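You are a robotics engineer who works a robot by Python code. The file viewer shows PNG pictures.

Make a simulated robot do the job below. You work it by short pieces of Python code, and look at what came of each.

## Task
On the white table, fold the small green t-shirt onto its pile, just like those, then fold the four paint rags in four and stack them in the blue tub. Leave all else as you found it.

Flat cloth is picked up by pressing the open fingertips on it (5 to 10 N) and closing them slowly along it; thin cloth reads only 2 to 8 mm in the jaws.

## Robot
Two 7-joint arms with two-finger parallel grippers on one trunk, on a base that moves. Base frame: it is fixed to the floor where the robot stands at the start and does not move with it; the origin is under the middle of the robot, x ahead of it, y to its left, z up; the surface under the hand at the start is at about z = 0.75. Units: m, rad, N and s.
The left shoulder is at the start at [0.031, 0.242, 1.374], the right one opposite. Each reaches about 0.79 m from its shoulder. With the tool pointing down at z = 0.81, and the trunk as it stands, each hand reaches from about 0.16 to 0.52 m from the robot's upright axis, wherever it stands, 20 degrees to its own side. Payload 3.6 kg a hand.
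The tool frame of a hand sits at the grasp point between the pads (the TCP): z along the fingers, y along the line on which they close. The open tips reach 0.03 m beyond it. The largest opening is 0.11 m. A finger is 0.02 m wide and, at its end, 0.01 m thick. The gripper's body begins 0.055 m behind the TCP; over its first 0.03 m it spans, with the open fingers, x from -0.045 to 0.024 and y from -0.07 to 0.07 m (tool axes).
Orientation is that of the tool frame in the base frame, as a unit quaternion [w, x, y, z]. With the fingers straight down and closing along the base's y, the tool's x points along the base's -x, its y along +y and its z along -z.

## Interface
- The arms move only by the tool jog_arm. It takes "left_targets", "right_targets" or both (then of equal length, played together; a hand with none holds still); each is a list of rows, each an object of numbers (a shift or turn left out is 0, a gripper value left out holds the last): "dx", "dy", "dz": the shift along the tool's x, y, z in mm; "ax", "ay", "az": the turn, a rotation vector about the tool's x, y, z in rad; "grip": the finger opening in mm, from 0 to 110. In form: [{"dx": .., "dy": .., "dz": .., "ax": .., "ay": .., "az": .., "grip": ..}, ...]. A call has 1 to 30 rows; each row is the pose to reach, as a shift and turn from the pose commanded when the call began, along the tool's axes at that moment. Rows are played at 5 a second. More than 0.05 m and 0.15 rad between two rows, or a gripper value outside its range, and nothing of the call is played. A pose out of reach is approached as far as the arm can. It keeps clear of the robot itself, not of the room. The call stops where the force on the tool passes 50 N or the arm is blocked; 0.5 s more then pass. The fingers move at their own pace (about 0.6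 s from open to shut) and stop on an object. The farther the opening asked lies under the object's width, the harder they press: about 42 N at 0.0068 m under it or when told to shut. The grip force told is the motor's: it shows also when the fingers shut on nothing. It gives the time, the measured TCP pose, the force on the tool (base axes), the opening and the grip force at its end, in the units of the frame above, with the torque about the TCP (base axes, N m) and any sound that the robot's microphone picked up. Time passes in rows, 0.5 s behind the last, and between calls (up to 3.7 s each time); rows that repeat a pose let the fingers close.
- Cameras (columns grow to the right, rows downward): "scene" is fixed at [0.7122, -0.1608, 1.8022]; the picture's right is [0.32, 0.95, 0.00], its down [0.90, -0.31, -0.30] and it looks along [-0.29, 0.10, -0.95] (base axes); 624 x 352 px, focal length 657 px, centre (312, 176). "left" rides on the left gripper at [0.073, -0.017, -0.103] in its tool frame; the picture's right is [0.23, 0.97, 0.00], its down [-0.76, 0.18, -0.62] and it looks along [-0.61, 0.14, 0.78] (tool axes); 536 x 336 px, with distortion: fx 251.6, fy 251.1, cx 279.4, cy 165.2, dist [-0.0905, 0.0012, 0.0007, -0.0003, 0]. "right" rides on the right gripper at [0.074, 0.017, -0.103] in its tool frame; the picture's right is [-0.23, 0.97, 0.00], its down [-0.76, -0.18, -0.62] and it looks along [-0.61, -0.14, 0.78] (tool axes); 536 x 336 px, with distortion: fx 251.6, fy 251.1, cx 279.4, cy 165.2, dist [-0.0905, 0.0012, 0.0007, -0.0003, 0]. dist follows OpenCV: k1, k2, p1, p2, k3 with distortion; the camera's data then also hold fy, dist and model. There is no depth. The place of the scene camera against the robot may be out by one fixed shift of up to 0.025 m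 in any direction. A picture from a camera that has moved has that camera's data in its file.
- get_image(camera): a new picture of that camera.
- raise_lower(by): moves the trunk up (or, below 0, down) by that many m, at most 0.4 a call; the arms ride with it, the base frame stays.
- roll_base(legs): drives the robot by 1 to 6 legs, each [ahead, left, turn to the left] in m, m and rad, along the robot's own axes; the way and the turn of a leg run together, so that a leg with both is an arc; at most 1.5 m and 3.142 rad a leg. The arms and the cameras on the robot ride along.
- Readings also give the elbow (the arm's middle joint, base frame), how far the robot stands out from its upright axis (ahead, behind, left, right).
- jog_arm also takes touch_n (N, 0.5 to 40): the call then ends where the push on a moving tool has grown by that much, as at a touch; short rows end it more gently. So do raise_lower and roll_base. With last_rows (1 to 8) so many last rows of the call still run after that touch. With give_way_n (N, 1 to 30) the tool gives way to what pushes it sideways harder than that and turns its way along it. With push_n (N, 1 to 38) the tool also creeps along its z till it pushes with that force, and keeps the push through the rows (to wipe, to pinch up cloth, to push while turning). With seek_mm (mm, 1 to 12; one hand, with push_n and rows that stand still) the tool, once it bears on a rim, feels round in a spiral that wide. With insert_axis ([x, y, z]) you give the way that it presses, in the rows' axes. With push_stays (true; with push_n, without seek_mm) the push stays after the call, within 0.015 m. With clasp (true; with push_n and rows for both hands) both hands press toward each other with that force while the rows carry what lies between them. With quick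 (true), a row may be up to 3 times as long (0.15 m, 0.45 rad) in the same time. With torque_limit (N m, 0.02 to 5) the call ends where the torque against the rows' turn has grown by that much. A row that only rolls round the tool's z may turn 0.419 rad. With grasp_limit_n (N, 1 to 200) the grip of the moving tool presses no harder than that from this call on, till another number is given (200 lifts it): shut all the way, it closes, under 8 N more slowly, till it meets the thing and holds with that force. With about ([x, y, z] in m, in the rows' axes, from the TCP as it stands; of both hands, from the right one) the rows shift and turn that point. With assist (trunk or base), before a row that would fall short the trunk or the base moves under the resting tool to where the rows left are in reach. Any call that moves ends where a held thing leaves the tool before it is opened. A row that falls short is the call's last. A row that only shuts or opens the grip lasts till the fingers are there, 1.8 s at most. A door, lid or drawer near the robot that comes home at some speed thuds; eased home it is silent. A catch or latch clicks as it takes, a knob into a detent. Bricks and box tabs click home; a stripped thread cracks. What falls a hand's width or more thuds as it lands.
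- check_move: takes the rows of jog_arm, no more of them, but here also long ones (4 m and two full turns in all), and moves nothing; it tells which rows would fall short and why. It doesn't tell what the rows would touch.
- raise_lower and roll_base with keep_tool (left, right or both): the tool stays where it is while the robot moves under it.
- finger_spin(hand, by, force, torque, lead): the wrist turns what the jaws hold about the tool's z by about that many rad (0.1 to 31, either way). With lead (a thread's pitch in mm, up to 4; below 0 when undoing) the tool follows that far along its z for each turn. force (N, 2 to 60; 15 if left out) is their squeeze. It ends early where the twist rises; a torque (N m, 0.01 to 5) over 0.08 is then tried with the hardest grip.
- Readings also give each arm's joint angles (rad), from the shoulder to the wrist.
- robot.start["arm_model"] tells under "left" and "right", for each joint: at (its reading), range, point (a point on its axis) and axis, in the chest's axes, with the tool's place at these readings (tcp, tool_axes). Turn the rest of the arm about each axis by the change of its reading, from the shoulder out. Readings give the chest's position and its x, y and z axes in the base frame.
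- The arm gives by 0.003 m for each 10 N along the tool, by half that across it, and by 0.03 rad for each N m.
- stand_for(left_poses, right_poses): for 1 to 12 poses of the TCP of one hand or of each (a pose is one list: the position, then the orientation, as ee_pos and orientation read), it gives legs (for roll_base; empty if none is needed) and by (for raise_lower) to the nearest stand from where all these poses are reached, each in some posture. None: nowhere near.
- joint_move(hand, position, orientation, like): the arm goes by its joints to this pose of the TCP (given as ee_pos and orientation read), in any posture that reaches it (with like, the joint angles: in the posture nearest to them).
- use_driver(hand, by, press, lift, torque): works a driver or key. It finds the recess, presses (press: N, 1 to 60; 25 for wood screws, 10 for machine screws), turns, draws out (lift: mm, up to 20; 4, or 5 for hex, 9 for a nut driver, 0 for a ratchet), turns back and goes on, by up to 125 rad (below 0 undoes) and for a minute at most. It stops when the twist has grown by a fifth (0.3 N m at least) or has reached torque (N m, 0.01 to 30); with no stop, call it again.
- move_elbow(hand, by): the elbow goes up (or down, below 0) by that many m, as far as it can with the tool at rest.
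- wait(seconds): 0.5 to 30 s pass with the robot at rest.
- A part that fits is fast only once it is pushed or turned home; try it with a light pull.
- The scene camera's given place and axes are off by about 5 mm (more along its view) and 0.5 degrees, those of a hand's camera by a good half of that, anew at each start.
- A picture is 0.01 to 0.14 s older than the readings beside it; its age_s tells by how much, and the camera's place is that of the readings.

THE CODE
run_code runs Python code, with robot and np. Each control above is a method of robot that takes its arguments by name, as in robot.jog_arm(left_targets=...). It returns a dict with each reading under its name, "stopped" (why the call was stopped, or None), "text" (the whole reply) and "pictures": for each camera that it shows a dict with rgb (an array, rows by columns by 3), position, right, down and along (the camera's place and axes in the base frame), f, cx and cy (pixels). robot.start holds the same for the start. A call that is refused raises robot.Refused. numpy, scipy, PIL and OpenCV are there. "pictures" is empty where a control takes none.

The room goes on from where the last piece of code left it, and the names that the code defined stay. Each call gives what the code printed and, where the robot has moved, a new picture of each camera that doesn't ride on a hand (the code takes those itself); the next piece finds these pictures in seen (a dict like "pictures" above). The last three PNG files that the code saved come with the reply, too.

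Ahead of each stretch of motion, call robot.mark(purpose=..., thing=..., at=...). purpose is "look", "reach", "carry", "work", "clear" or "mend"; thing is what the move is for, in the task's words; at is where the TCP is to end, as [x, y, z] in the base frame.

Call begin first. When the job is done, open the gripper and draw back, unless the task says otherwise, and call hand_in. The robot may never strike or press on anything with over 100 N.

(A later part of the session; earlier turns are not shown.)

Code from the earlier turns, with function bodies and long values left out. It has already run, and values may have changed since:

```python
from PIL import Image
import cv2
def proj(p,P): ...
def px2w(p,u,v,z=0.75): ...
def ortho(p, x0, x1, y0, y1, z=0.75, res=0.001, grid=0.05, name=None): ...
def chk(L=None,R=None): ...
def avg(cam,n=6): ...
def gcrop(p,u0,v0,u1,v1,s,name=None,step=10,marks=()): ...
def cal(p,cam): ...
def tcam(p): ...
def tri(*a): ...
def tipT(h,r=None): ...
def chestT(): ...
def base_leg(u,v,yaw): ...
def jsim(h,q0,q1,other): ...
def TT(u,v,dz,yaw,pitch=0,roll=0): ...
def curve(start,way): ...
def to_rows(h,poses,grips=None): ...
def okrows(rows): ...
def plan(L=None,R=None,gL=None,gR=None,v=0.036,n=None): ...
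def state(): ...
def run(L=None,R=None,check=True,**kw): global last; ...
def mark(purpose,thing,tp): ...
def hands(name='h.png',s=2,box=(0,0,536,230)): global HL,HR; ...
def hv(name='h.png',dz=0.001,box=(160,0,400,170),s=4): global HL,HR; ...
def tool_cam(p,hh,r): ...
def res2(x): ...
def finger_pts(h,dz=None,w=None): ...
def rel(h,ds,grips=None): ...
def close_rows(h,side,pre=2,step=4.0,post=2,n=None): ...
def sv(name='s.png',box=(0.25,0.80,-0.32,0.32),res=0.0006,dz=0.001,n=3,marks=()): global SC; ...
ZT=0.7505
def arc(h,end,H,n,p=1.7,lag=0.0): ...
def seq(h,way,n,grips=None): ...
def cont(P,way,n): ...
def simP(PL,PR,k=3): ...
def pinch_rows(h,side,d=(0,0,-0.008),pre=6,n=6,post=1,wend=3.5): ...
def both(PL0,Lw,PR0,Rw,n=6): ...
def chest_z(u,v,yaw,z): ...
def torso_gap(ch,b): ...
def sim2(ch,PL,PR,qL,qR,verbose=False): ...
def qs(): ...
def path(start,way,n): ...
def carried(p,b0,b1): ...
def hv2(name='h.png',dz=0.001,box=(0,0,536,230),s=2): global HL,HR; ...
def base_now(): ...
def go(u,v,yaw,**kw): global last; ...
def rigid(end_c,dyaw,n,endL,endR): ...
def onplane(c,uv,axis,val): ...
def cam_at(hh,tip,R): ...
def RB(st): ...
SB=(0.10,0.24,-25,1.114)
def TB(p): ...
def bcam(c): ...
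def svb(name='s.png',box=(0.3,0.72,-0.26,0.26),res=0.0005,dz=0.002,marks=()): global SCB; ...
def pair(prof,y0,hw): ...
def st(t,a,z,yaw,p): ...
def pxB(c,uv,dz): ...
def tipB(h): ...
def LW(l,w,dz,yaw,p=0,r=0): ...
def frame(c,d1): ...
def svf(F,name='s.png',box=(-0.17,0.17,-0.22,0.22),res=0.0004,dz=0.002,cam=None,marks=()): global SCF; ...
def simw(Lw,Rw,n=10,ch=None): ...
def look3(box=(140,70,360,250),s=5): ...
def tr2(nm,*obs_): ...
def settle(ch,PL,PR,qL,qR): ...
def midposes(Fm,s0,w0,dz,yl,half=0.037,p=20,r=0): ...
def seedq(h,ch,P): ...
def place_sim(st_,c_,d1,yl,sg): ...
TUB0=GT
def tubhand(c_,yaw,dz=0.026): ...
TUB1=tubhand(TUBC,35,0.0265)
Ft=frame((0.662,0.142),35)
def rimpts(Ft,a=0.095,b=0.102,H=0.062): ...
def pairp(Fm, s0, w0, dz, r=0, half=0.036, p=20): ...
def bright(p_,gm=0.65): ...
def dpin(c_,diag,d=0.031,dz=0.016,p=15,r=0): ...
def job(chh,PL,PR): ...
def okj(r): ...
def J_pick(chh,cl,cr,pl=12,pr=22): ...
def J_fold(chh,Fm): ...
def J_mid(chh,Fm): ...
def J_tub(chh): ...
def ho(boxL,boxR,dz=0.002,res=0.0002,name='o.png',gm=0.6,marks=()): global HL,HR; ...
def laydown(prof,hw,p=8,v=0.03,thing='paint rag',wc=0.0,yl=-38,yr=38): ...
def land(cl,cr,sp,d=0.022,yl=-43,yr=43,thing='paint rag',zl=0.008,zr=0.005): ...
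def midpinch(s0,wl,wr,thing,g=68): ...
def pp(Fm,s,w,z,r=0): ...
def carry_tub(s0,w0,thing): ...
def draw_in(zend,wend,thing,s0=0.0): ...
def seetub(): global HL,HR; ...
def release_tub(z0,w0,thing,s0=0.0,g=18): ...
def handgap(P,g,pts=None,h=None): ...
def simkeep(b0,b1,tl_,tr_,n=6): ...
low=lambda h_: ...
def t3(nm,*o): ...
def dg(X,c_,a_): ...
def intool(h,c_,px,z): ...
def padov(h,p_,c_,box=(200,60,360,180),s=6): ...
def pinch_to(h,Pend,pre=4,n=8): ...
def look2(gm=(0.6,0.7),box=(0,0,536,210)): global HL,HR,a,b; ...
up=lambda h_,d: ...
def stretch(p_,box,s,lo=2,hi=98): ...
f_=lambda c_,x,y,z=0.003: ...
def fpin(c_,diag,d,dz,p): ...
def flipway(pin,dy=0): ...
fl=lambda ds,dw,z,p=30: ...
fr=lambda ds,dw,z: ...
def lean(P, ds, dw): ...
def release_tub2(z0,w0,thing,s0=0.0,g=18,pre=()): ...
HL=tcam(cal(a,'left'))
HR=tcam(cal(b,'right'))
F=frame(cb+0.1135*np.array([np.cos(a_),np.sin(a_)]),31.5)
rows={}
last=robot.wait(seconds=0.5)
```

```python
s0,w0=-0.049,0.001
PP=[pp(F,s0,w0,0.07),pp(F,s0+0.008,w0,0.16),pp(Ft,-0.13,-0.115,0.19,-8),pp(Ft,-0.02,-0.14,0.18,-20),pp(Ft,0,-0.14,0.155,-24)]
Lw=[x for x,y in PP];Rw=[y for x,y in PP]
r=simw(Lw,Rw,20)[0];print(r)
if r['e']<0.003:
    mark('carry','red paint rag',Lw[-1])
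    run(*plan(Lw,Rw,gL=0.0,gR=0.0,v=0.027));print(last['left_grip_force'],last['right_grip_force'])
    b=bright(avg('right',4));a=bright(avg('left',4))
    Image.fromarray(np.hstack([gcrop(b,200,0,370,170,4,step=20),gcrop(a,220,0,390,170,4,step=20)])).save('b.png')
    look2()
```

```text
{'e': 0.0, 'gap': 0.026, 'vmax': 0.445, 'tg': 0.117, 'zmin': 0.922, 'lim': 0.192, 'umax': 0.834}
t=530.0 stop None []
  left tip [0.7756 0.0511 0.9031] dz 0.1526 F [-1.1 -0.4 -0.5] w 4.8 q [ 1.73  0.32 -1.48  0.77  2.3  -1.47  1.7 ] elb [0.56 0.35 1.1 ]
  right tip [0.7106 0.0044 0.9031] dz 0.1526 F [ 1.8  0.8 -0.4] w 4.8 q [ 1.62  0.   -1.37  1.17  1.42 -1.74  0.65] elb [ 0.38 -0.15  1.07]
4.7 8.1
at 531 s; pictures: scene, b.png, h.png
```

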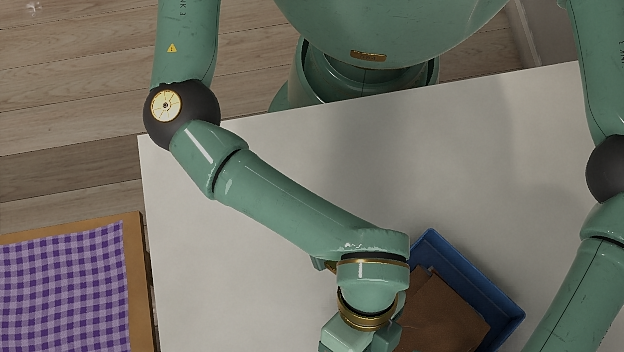

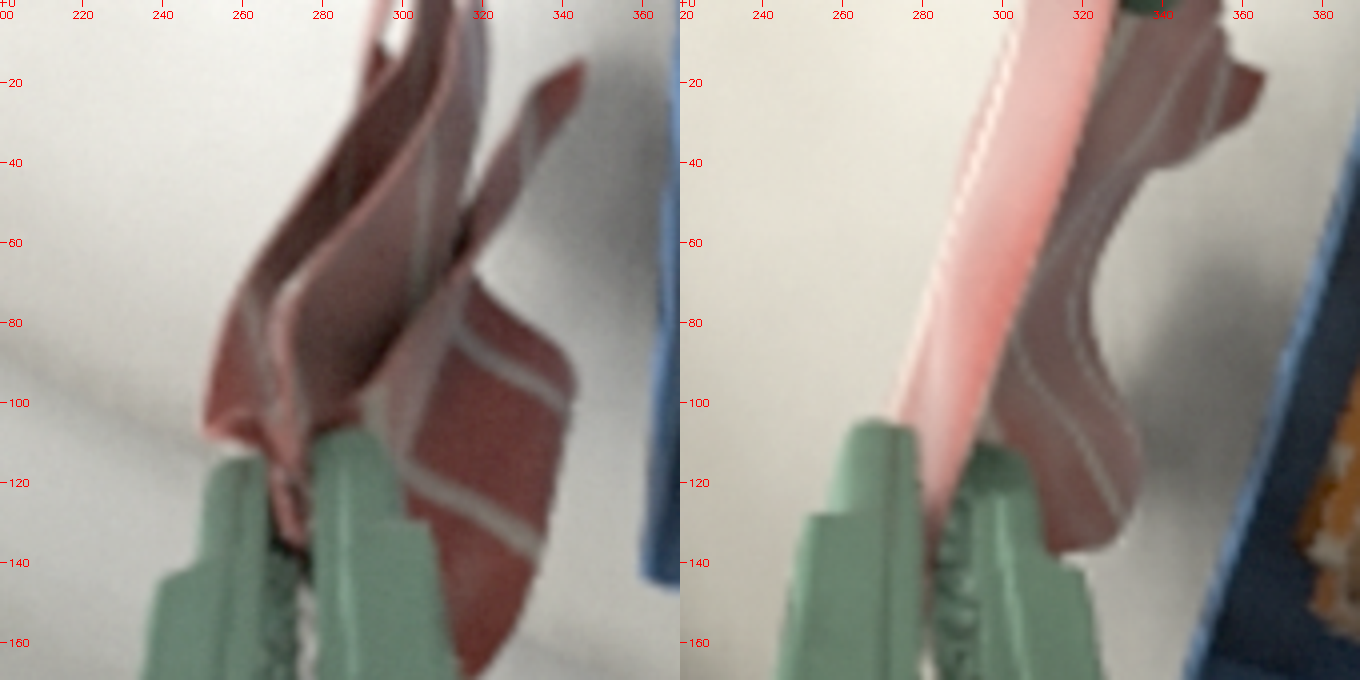

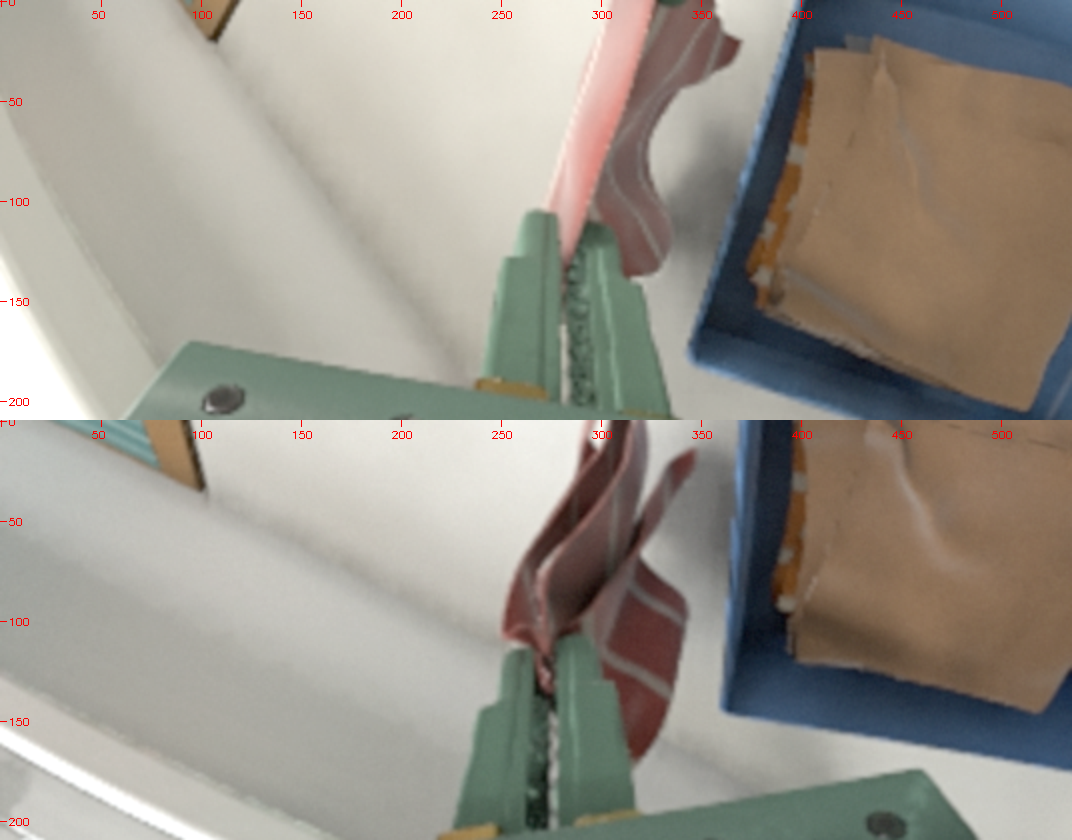

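```python
X=t3('brown far-left',(HL,513,205),(HR,519,146));X=t3('brown far-right',(HL,383,156),(HR,395,119))
draw_in(0.056,0.03,'red paint rag',s0=0.004)
```

```text
brown far-left [0.6883 0.222 ] dz 0.0535 [0.0031 0.0031]
brown far-right [0.7525 0.1223] dz 0.043 [0.0029 0.0029]
{'e': 0.0, 'gap': 0.026, 'vmax': 0.584, 'tg': 0.085, 'zmin': 0.95, 'lim': 0.215, 'umax': 0.835} 0.026
t=533.2 stop None []
  left tip [0.6796 0.1913 0.8056] dz 0.0551 F [-0.9 -0.2 -0.9] w 4.8 q [ 1.57  0.9  -1.61  1.58  2.08 -1.14  1.78] elb [0.52 0.52 1.06]
  right tip [0.6155 0.1456 0.8049] dz 0.0544 F [ 1.5  0.7 -0.4] w 4.8 q [ 1.42 -0.19 -1.54  1.34  1.29 -1.84  1.09] elb [ 0.38 -0.08  1.01]
at 533 s; pictures: scene, h.png, s.png
```

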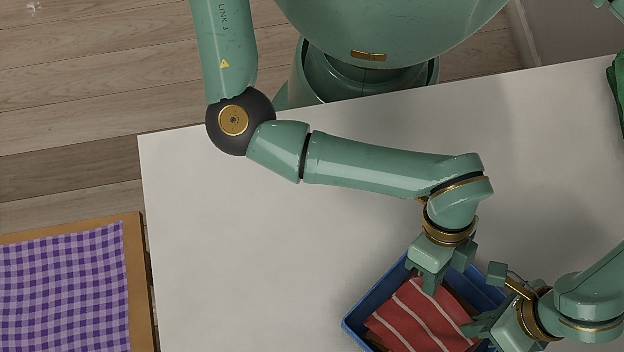

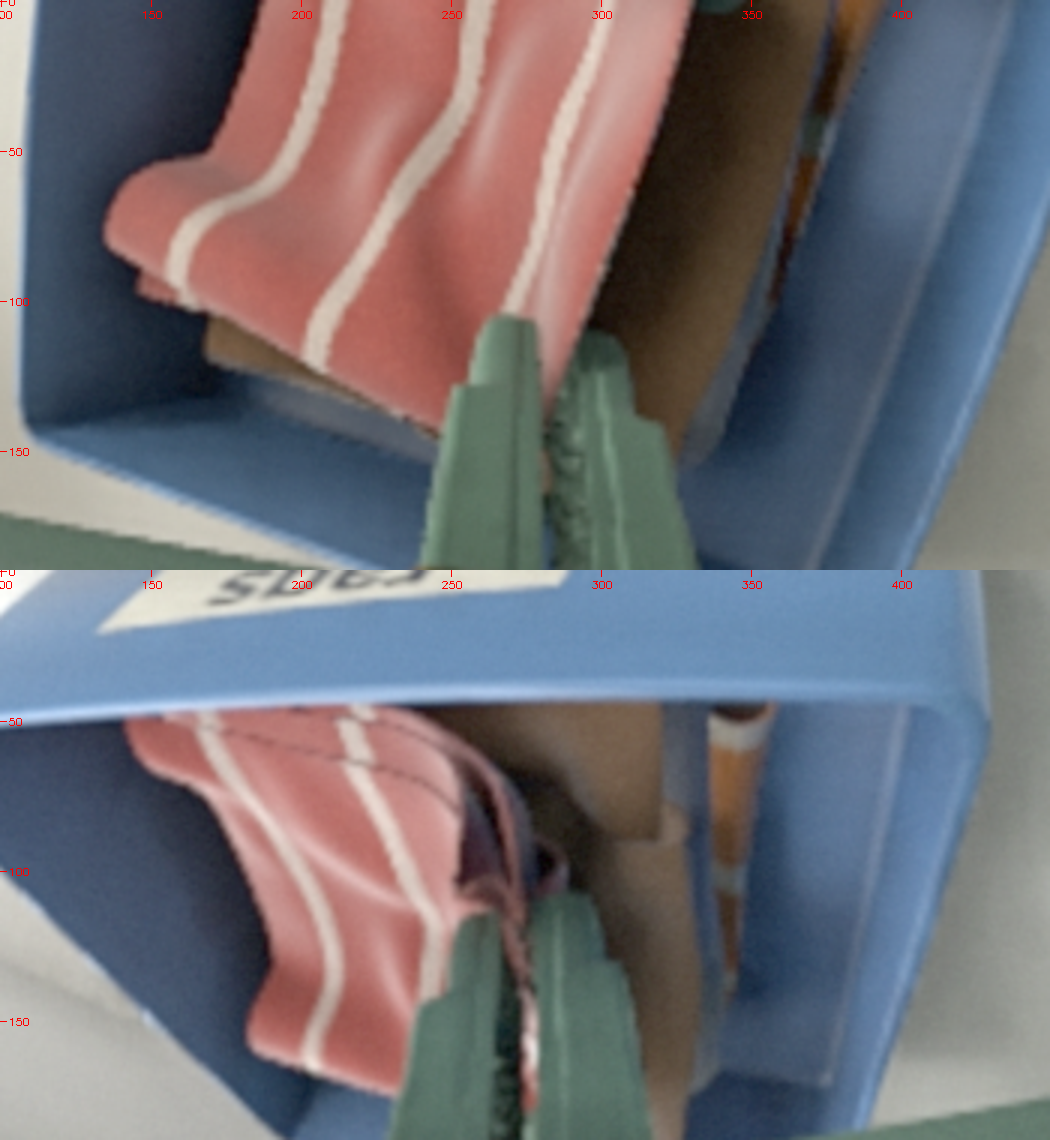

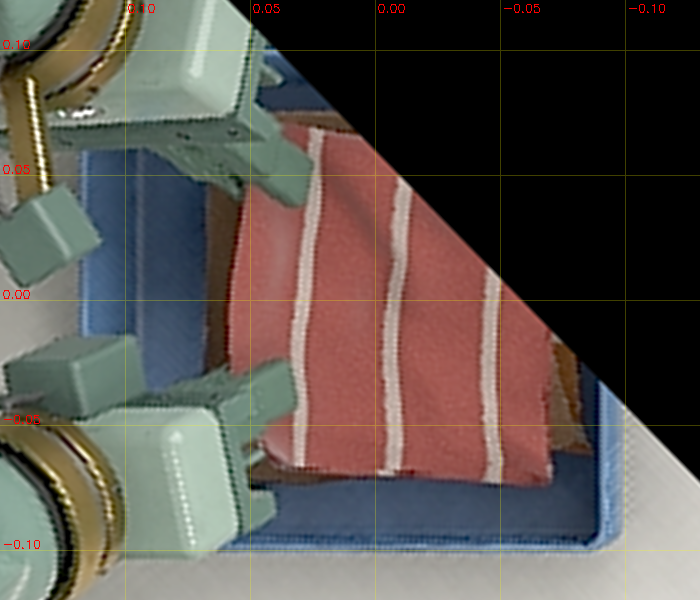

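```python
release_tub2(0.056,0.03,'red paint rag',s0=0.004)
```

```text
[0.028, 0.025, 0.022, 0.018, 0.012, 0.016, 0.029, 0.057] {'e': 0.0, 'gap': 0.026, 'vmax': 0.63, 'tg': 0.071, 'zmin': 0.945, 'lim': 0.124, 'umax': 0.742}
t=535.9 stop None []
  left tip [0.6614 0.2199 0.8781] dz 0.1276 F [ 0.6  0.6 -0.7] w 17.9 q [ 1.71  1.01 -1.58  1.73  2.2  -1.35  1.92] elb [0.51 0.55 1.1 ]
  right tip [0.5943 0.1737 0.8789] dz 0.1284 F [-0.4 -0.3 -0.2] w 17.6 q [ 1.52 -0.24 -1.44  1.43  1.51 -2.06  1.25] elb [ 0.39 -0.07  1.04]
at 536 s; pictures: scene, h.png, s.png
```

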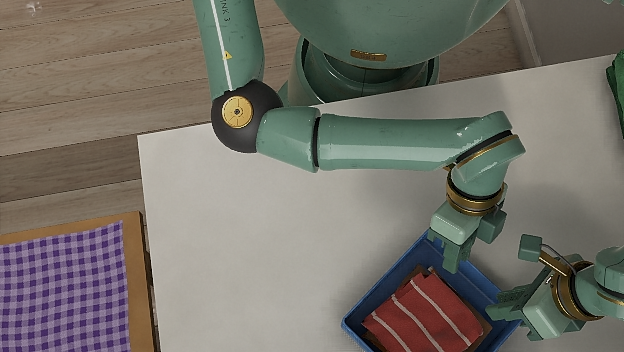

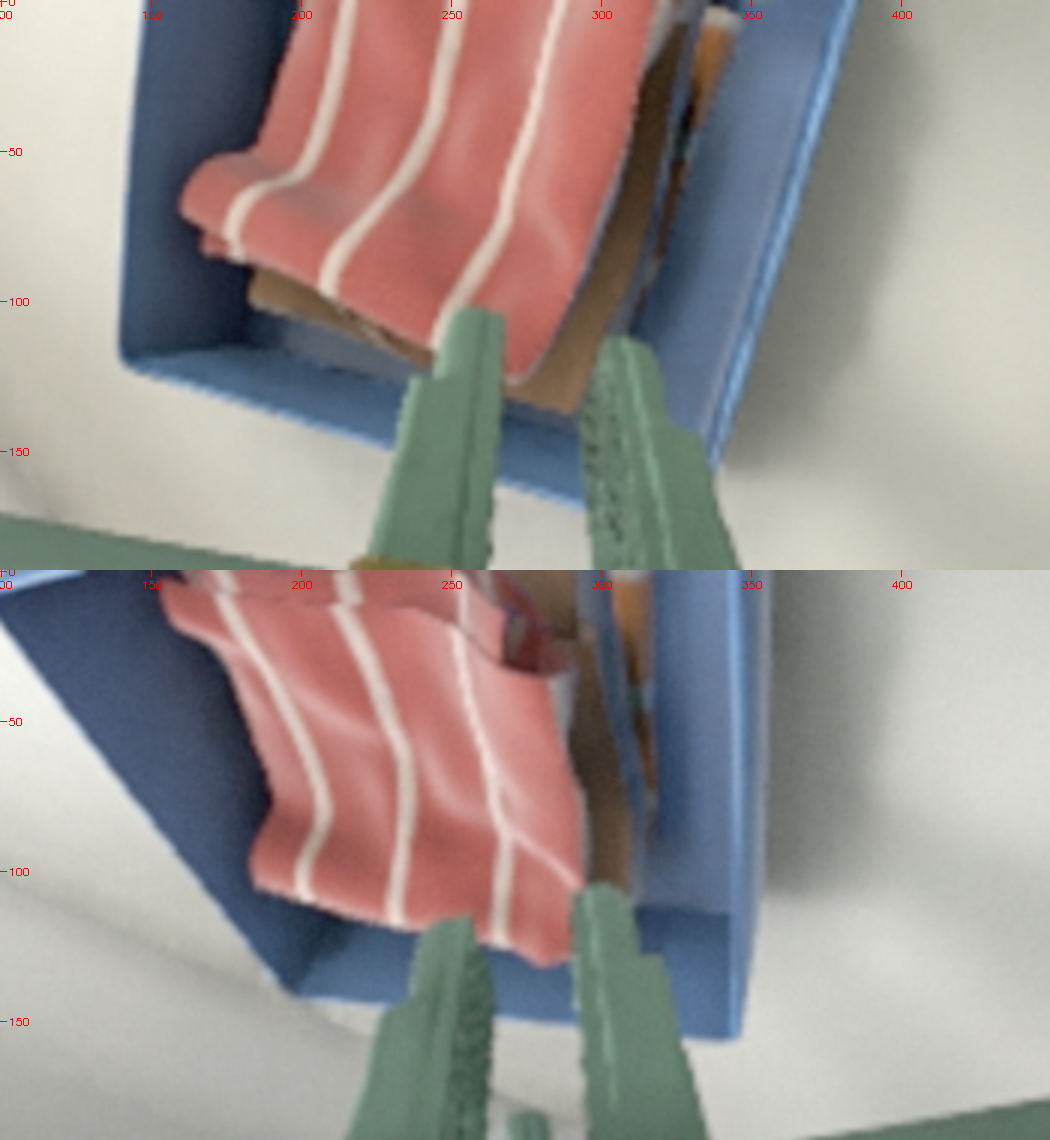

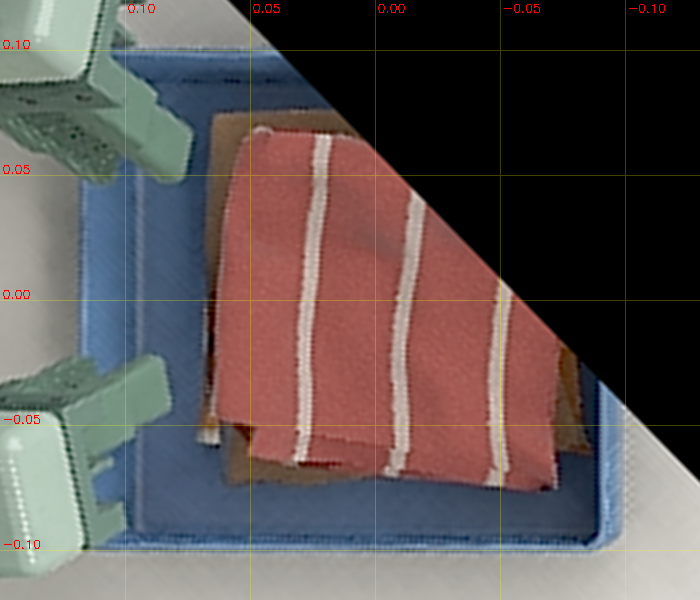

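```python
ft=lambda c_,x,y,z:Ft.inv(px2w(c_,x,y,ZT+z)).round(4)
def t4(nm,*o):
    X,res=tri(*o);print(nm,Ft.inv(X).round(4),'dz',round(X[2]-ZT,4),np.round(res,4))
t4('rim far-right',(HL,140,119),(HR,195,140))
t4('rim far-left',(HL,338,163),(HR,345,156))
t4('red far-right',(HL,160,69),(HR,184,105))
t4('red stripe end',(HL,210,97),(HR,232,118))
for p in [(148,0),(143,60),(140,118)]: print('rim',ft(HL,*p,0.062))
for p in [(198,0),(190,30),(184,50)]: print('red edge',ft(HL,*p,0.05))
print(SB,TUB1[0],TUB0[0])
Lc=[TUB1,tubhand((0.662,0.16),33,0.06),tubhand((0.715,0.36),18,0.07),TT(0.825,0.50,0.06,5.5,25),TUB0]
Rp=TT(0.47,-0.14,0.17,0,10)
for nm,ch in (('S3',chestT()),('SB',chest_z(*SB[:3],1.118))):
    PL=path(Lc[0],Lc[1:],20);print(nm,job(ch,[Lc[0]]+PL,[Rp]))
```

```text
rim far-right [ 0.0907 -0.1069] dz 0.0561 [0.0021 0.0021]
rim far-left [0.0715 0.1008] dz 0.0737 [0.0048 0.0048]
red far-right [ 0.0355 -0.0966] dz 0.0433 [0.0026 0.0026]
red stripe end [ 0.0506 -0.0323] dz 0.0479 [0.0037 0.0037]
rim [-0.0255 -0.0991]
rim [ 0.0295 -0.0988]
rim [ 0.0878 -0.0986]
red edge [-0.0327 -0.0533]
red edge [-0.0058 -0.0576]
red edge [ 0.013  -0.0616]
(0.1, 0.24, -25, 1.114) [0.72276371 0.06931171 0.777     ] [0.838  0.516  0.7765]
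S3 {'e': 0.0, 'gap': 0.147, 'vmax': 0.659, 'tg': 0.124, 'zmin': 0.926, 'lim': 0.435, 'umax': 0.844}
SB {'e': 0.0, 'gap': 0.147, 'vmax': 0.704, 'tg': 0.124, 'zmin': 0.926, 'lim': 0.373, 'umax': 0.844}
at 536 s; pictures: none, as the robot has not moved
```

```python
hov=tubhand((0.662,0.142),35,0.078)
Lw=[Ft(0.05,0.04,0.14,0,-12,0),Ft(0.025,-0.06,0.125,0,10),hov]
Rw=[Ft(-0.10,-0.03,0.165,-8,16),TT(0.52,-0.04,0.18,12,12),Rp]
r,sp=simw(Lw,Rw,24);print(r)
if r['e']<0.002 and r['gap']>0.02:
    mark('reach','blue tub',TUB1)
    run(*plan(Lw,Rw,gL=25,gR=50,v=0.03))
    a=bright(avg('left',5));HL=tcam(cal(a,'left'))
    im=gcrop(a,150,0,420,200,4,step=20)
    for m in proj(HL,np.array([Ft(s,-0.099,0.062)[0] for s in np.linspace(-0.09,0.09,10)])):
        if np.all(np.isfinite(m)): cv2.circle(im,(int((m[0]-150+.5)*4),int((m[1]+.5)*4)),2,(255,255,0),-1)
    Image.fromarray(im).save('a.png')
    svf(Ft,cam=tcam(cal(bright(avg('scene',3)),'scene')),box=(-0.12,0.12,-0.13,0.15),res=0.0004,dz=0.05)
```

```text
{'e': 0.0, 'gap': 0.032, 'vmax': 0.608, 'tg': 0.088, 'zmin': 0.978, 'lim': 0.209, 'umax': 0.767}
t=539.4 stop None []
  left tip [0.7245 0.0672 0.8295] dz 0.0790 F [ 0.4  0.1 -0.4] w 25.0 q [ 1.82  0.06 -1.96  1.04  1.9  -1.7   2.51] elb [0.54 0.27 1.11]
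  right tip [ 0.4711 -0.14    0.9204] dz 0.1699 F [-0.1 -0.1 -0.2] w 48.6 q [ 1.59  0.8  -1.25  2.08  2.1  -2.08  1.58] elb [ 0.24 -0.34  1.07]
at 539 s; pictures: scene, a.png, s.png
```

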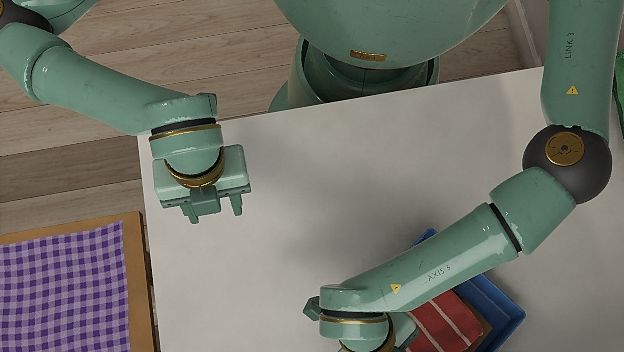

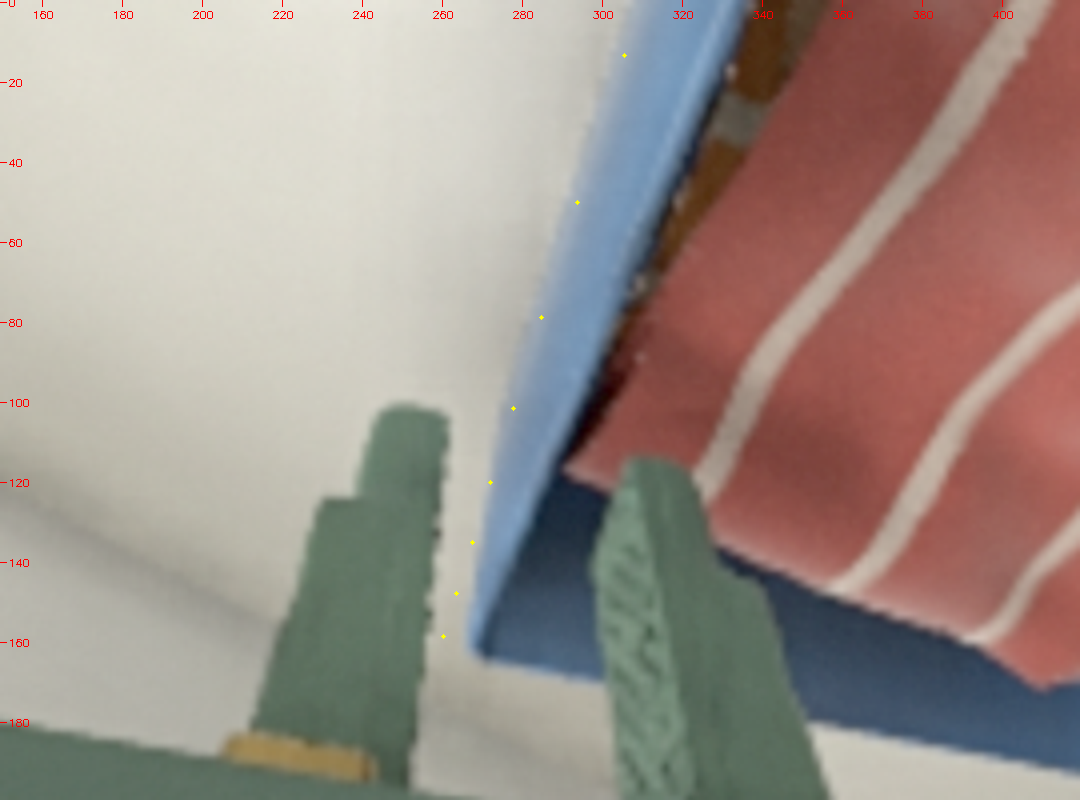

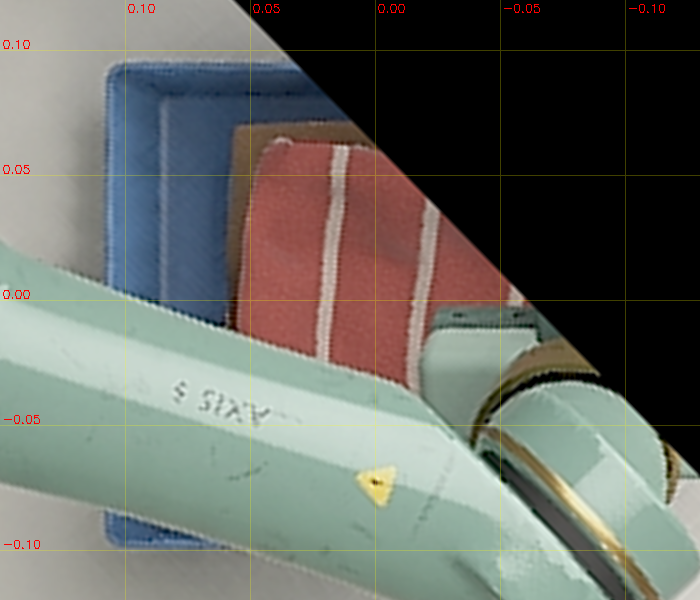

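```python
print(Ft.inv(HL['position']),HL['position'][2]-ZT,Ft.inv(tipT('left')[0]))
for p in [(335,0),(319,40),(303,78),(288,114),(270,158)]: print('rim inner',ft(HL,*p,0.062))
for p in [(310,0),(296,42),(284,78),(274,112),(268,150)]: print('foot',ft(HL,*p,0.0),ft(HL,*p,0.03))
for p in [(352,0),(330,48),(310,84),(291,116)]: print('red',ft(HL,*p,0.05))
Image.fromarray(padov('left',a,HL,box=(200,20,380,190),s=5)).save('a.png')
gcrop(a,0,0,536,336,2,'b.png',step=50)
```

```text
[-0.11178403 -0.11259472] 0.16796344380756956 [ 0.0082504  -0.09711639]
rim inner [-0.059  -0.0892]
rim inner [-0.039  -0.0892]
rim inner [-0.0137 -0.0896]
rim inner [ 0.0199 -0.0901]
rim inner [ 0.0856 -0.0909]
foot [-0.0236 -0.0909] [-0.0393 -0.0948]
foot [ 0.0102 -0.0914] [-0.0116 -0.0952]
foot [ 0.0488 -0.0921] [ 0.0201 -0.0958]
foot [ 0.0985 -0.0918] [ 0.0609 -0.0955]
foot [ 0.1798 -0.0846] [ 0.1278 -0.0896]
red [-0.0552 -0.0792]
red [-0.0278 -0.0792]
red [ 0.0009 -0.0814]
red [ 0.0364 -0.0849]
at 539 s; pictures: a.png, b.png
```

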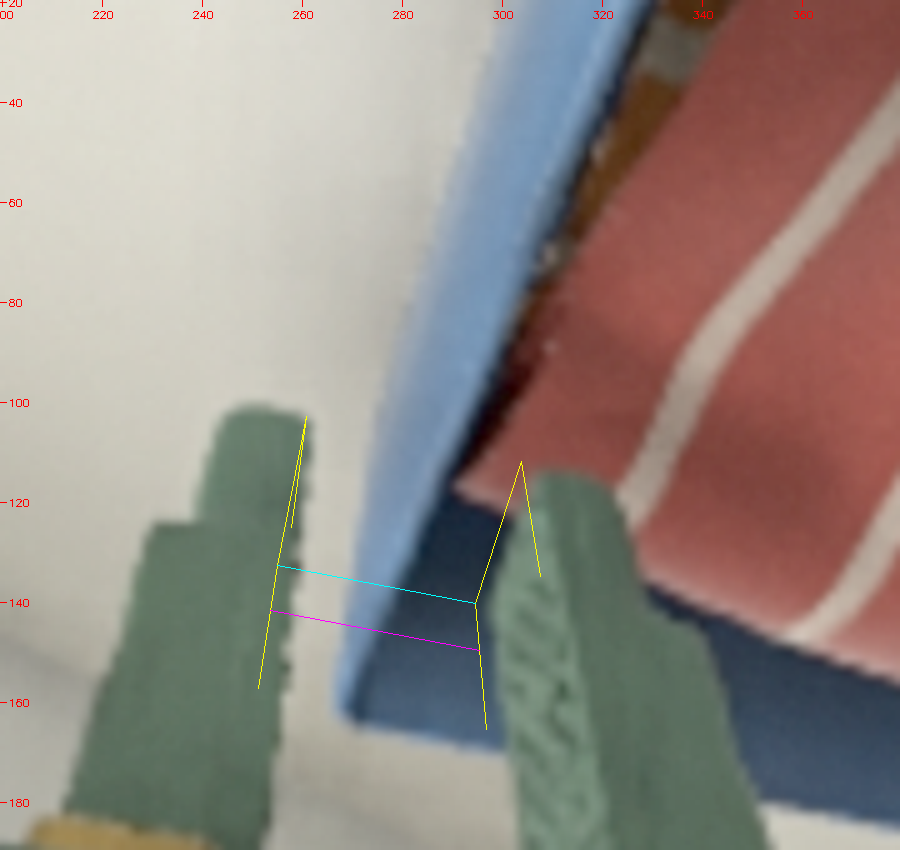

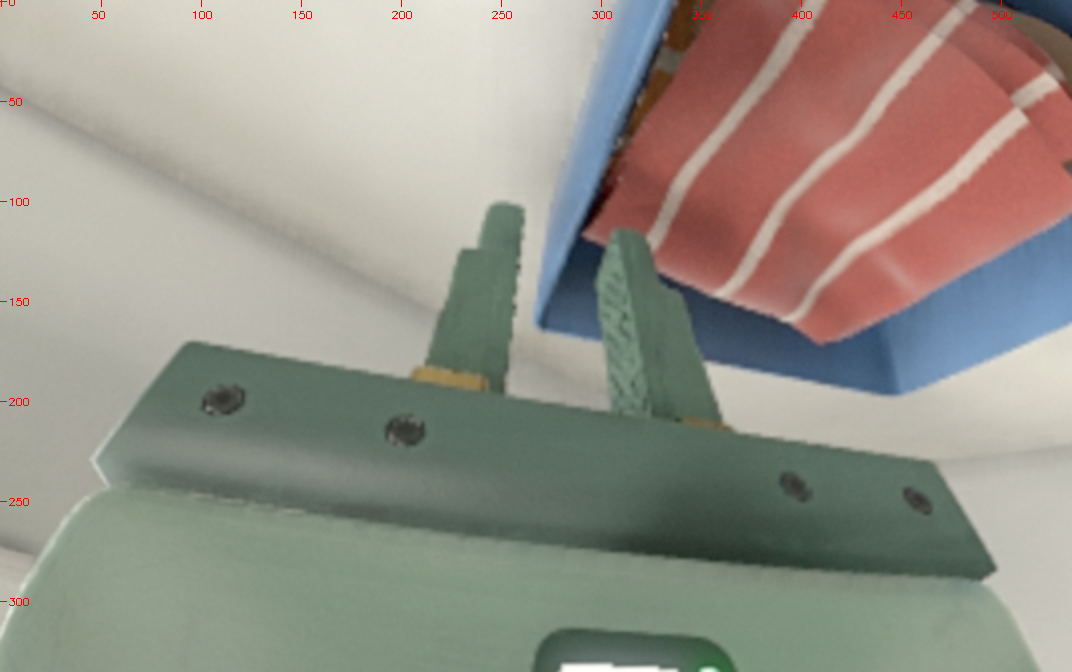

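```python
G1=Ft(0.008,-0.092,0.027,0,25)
P=[Ft(0.008,-0.0925,0.072,0,25),Ft(0.008,-0.092,0.058,0,25),Ft(0.008,-0.092,0.042,0,25),G1]
mark('reach','blue tub',G1)
run(to_rows('left',P,[15,15,15,15]),None,touch_n=4)
a=bright(avg('left',5));HL=tcam(cal(a,'left'));gcrop(a,150,0,450,220,3,'a.png',step=20)
```

```text
t=541.9 stop None []
  left tip [0.7218 0.0709 0.7777] dz 0.0272 F [ 0.5  0.2 -0.3] w 15.0 q [ 1.73  0.04 -2.01  0.98  1.82 -1.6   2.49] elb [0.54 0.26 1.08]
  right tip [ 0.4712 -0.1399  0.9204] dz 0.1699 F [-0.2 -0.1 -0.3] w 48.6 q [ 1.58  0.8  -1.25  2.08  2.1  -2.08  1.58] elb [ 0.24 -0.34  1.07]
at 542 s; pictures: scene, a.png
```

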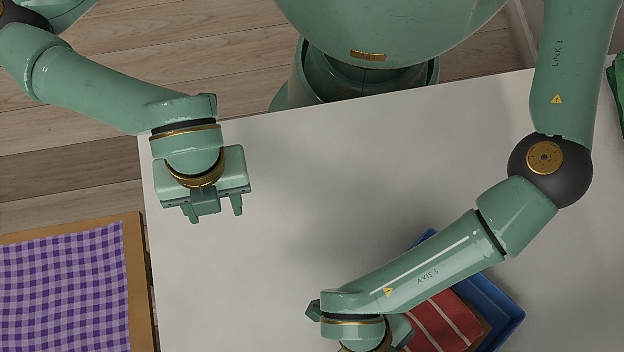

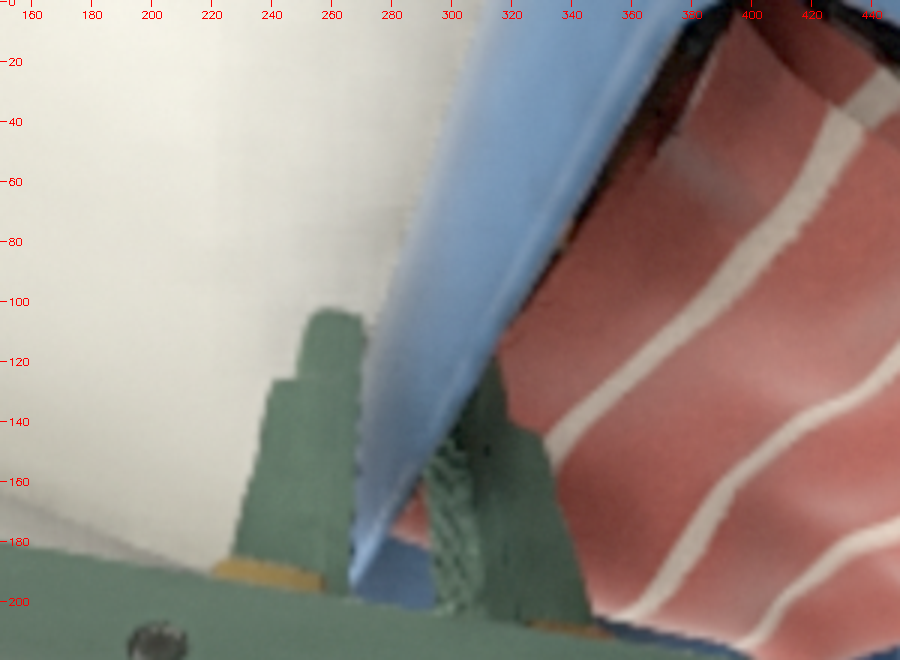

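```python
t,R=tipT('left')
Pc=(t+np.r_[Ft.e2*0.001,0],R)
run(to_rows('left',[Pc]*5,[1.0]*5),None,grasp_limit_n=24);print(last['left_grip_force'])
TUBE=TT(0.831,0.513,0.027,5.5,25)
Lw=[(Pc[0]+[0,0,0.028],R),tubhand((0.665,0.175),32,0.075),tubhand((0.72,0.36),18,0.082),TT(0.815,0.495,0.07,6,25),TT(0.828,0.509,0.05,5.5,25)]
print(simw(Lw,None,20)[0])
Lr,_=plan(Lw,None,v=0.022);print(len(Lr),chk(Lr))
# tub outline along the way
def outl(P):
    tip,Rq=P;f=-Rq.apply([1,0,0])[:2];f/=np.linalg.norm(f);l=np.array([-f[1],f[0]])
    return np.array([tip[:2]+f*s+l*w for s in(-0.107,0.086) for w in(-0.002,0.2)])
O=np.array([outl(p_) for p_ in path(tipT('left'),Lw+[TUBE],30)]);print(O[...,0].max(),O[...,1].max(),O[...,0][O[...,1]>0.5].min(),outl(TUBE).round(3))
```

```text
t=543.4 stop None []
  left tip [0.721  0.0718 0.7775] dz 0.0270 F [ 0.9 -0.1 -0.9] w 2.6 q [ 1.73  0.04 -2.01  0.99  1.82 -1.6   2.49] elb [0.54 0.26 1.08]
  right tip [ 0.4712 -0.14    0.9203] dz 0.1698 F [-0.1 -0.1 -0.2] w 48.6 q [ 1.58  0.8  -1.25  2.08  2.1  -2.08  1.58] elb [ 0.24 -0.34  1.07]
25.7
{'e': 0.0, 'gap': 0.142, 'vmax': 0.663, 'tg': 0.125, 'zmin': 0.942, 'lim': 0.438, 'umax': 0.834}
23 every row is in reach
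0.9167957645646178 0.720321974390175 0.6238007201378866 [[0.725 0.501]
 [0.705 0.702]
 [0.917 0.519]
 [0.897 0.72 ]]
at 543 s; pictures: scene
```

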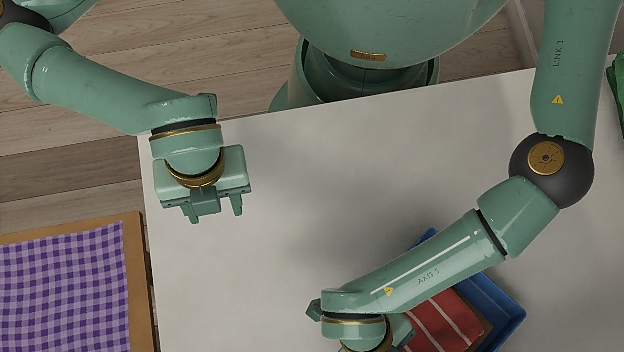

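```python
mark('carry','blue tub',TUBE)
run(Lr,None)
print(last['left_ft_torque'])
a=bright(avg('left',5));HL=tcam(cal(a,'left'));b=bright(avg('right',5));HR=tcam(cal(b,'right'))
Image.fromarray(np.vstack([gcrop(a,0,0,536,230,2,step=50),gcrop(b,0,0,536,230,2,step=50)])).save('h.png')
```

```text
t=548.5 stop None []
  left tip [0.8301 0.5086 0.7991] dz 0.0486 F [ 0.6 -0.  -3.3] w 2.9 q [ 1.78  1.16 -1.95  1.3   1.64 -0.99  0.98] elb [0.48 0.59 1.1 ]
  right tip [ 0.4716 -0.1395  0.9205] dz 0.1700 F [ 0.  -0.2 -0.2] w 48.6 q [ 1.59  0.8  -1.25  2.08  2.1  -2.08  1.58] elb [ 0.24 -0.34  1.07]
[-0.27, 0.06, 0.0]
at 549 s; pictures: scene, h.png
```

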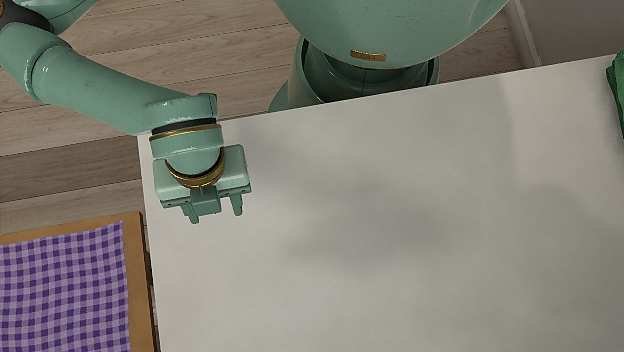

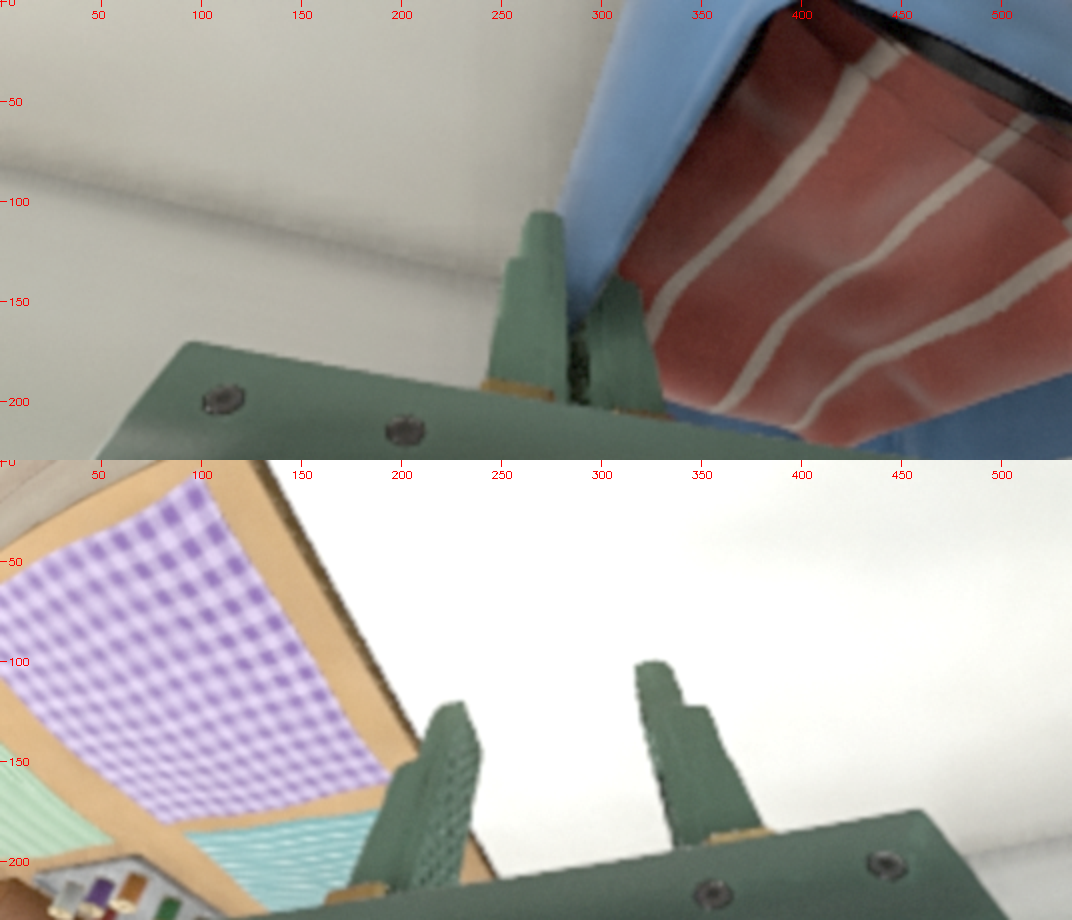

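```python
t,R=tipT('left')
E=TT(0.832,0.513,0.0255,5.5,25)
P=path((t,R),[TT(0.832,0.513,0.034,5.5,25),E],4)
run(to_rows('left',P),None,touch_n=4);print(last['left_ft_torque'])
```

```text
t=550.6 stop stopped in row 4 (left hand): the force on the tool changed by as much as was asked; the commanded pose now lies on the row's line, as far along as the tool got []
  left tip [0.832  0.5128 0.7783] dz 0.0278 F [ 0.3  0.5 -1.4] w 2.9 q [ 1.72  1.15 -1.95  1.25  1.61 -0.91  0.95] elb [0.48 0.59 1.09]
  right tip [ 0.4712 -0.1396  0.9204] dz 0.1699 F [ 0.  -0.1 -0.4] w 48.6 q [ 1.59  0.8  -1.25  2.08  2.1  -2.08  1.58] elb [ 0.24 -0.34  1.07]
[-0.32, -0.17, -0.01]
at 551 s; pictures: scene
```

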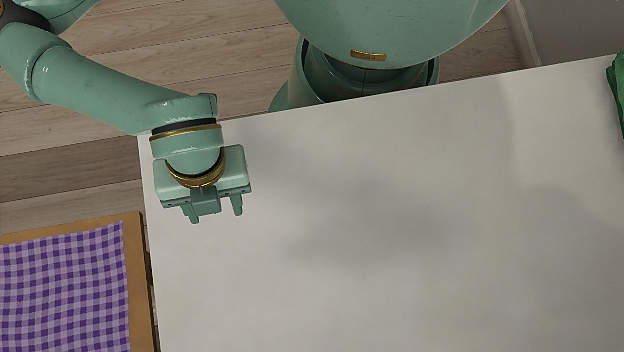

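```python
t,R=tipT('left');o=np.array([0.0002,-0.002,0])
P=[(t+o*0.5+[0,0,-0.0008],R),(t+o+[0,0,-0.0008],R),(t+o+[0,0,0.002],R),(t+o+[0,0,0.014],R),(t+o+[0,0,0.034],R),(t+o+[0,0,0.06],R)]
G=[15]*6
Pe=TT(0.70,0.50,0.19,14,28)
P2=path(P[-1],[TT(0.80,0.508,0.135,7,25),Pe],7)
P+=P2;G+=[20,28,36,44,50,50,50]
print(sim2(chestT(),P,None,*qs())[0],okrows(to_rows('left',P)))
mark('clear','blue tub',Pe)
run(to_rows('left',P,G),None,grasp_limit_n=200)
a=bright(avg('left',6));HL=tcam(cal(a,'left'));gcrop(a,0,0,536,260,2,'h.png',step=50)
Image.fromarray(ortho(HL,0.62,0.98,0.42,0.80,z=ZT+0.062,res=0.0005,grid=0.05)).save('o.png')
```

```text
{'e': 0.0, 'gap': 0.363, 'vmax': 0.727, 'tg': 0.205, 'zmin': 0.926, 'lim': 0.438, 'umax': 0.838} True
t=553.6 stop None []
  left tip [0.7015 0.5009 0.9415] dz 0.1910 F [-0.3  0.6 -0.5] w 49.6 q [ 2.07  1.57 -1.77  2.04  1.7  -1.68  1.59] elb [0.38 0.67 1.12]
  right tip [ 0.4712 -0.1398  0.9204] dz 0.1699 F [ 0.  -0.1 -0.4] w 48.6 q [ 1.59  0.8  -1.25  2.08  2.1  -2.08  1.58] elb [ 0.24 -0.34  1.07]
at 554 s; pictures: scene, h.png, o.png
```

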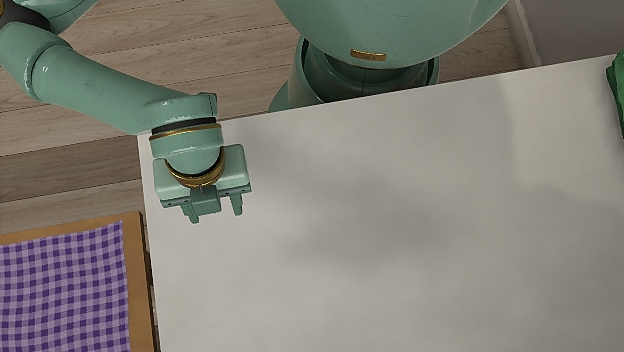

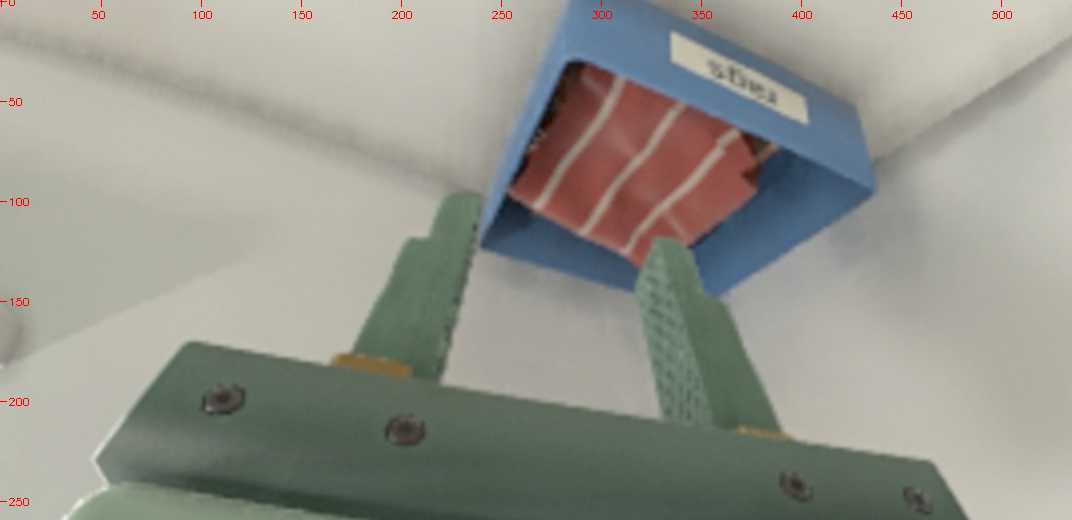

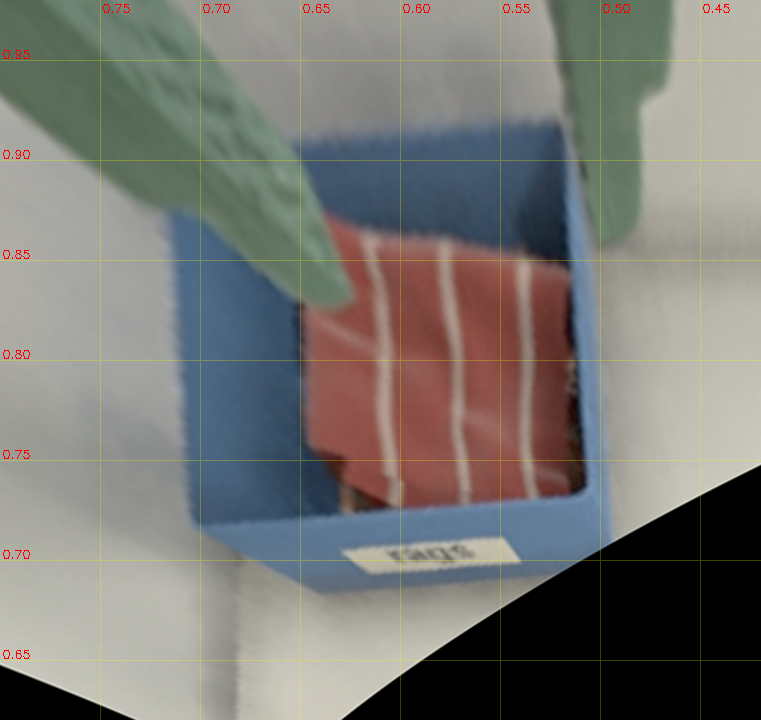

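```python
s0_=robot.start['pictures']['scene']['rgb'];s1_=avg('scene',4)['rgb']
Image.fromarray(np.vstack([s0_,s1_])).resize((936,1056),Image.BICUBIC).save('a.png')
last=robot.wait(seconds=1.0);state()
a=bright(avg('left',6));gcrop(a,220,0,450,160,4,'h.png',step=50)
```

```text
left tip [0.7015 0.501  0.9415] dz 0.1910 F [ 0.1  0.4 -0.3] w 49.6 q [ 2.07  1.56 -1.77  2.03  1.7  -1.68  1.59] elb [0.38 0.67 1.12]
  right tip [ 0.4711 -0.1397  0.9205] dz 0.1700 F [-0.1 -0.2 -0.4] w 48.6 q [ 1.59  0.8  -1.25  2.08  2.1  -2.08  1.58] elb [ 0.24 -0.34  1.07]
at 555 s; pictures: scene, a.png, h.png
```

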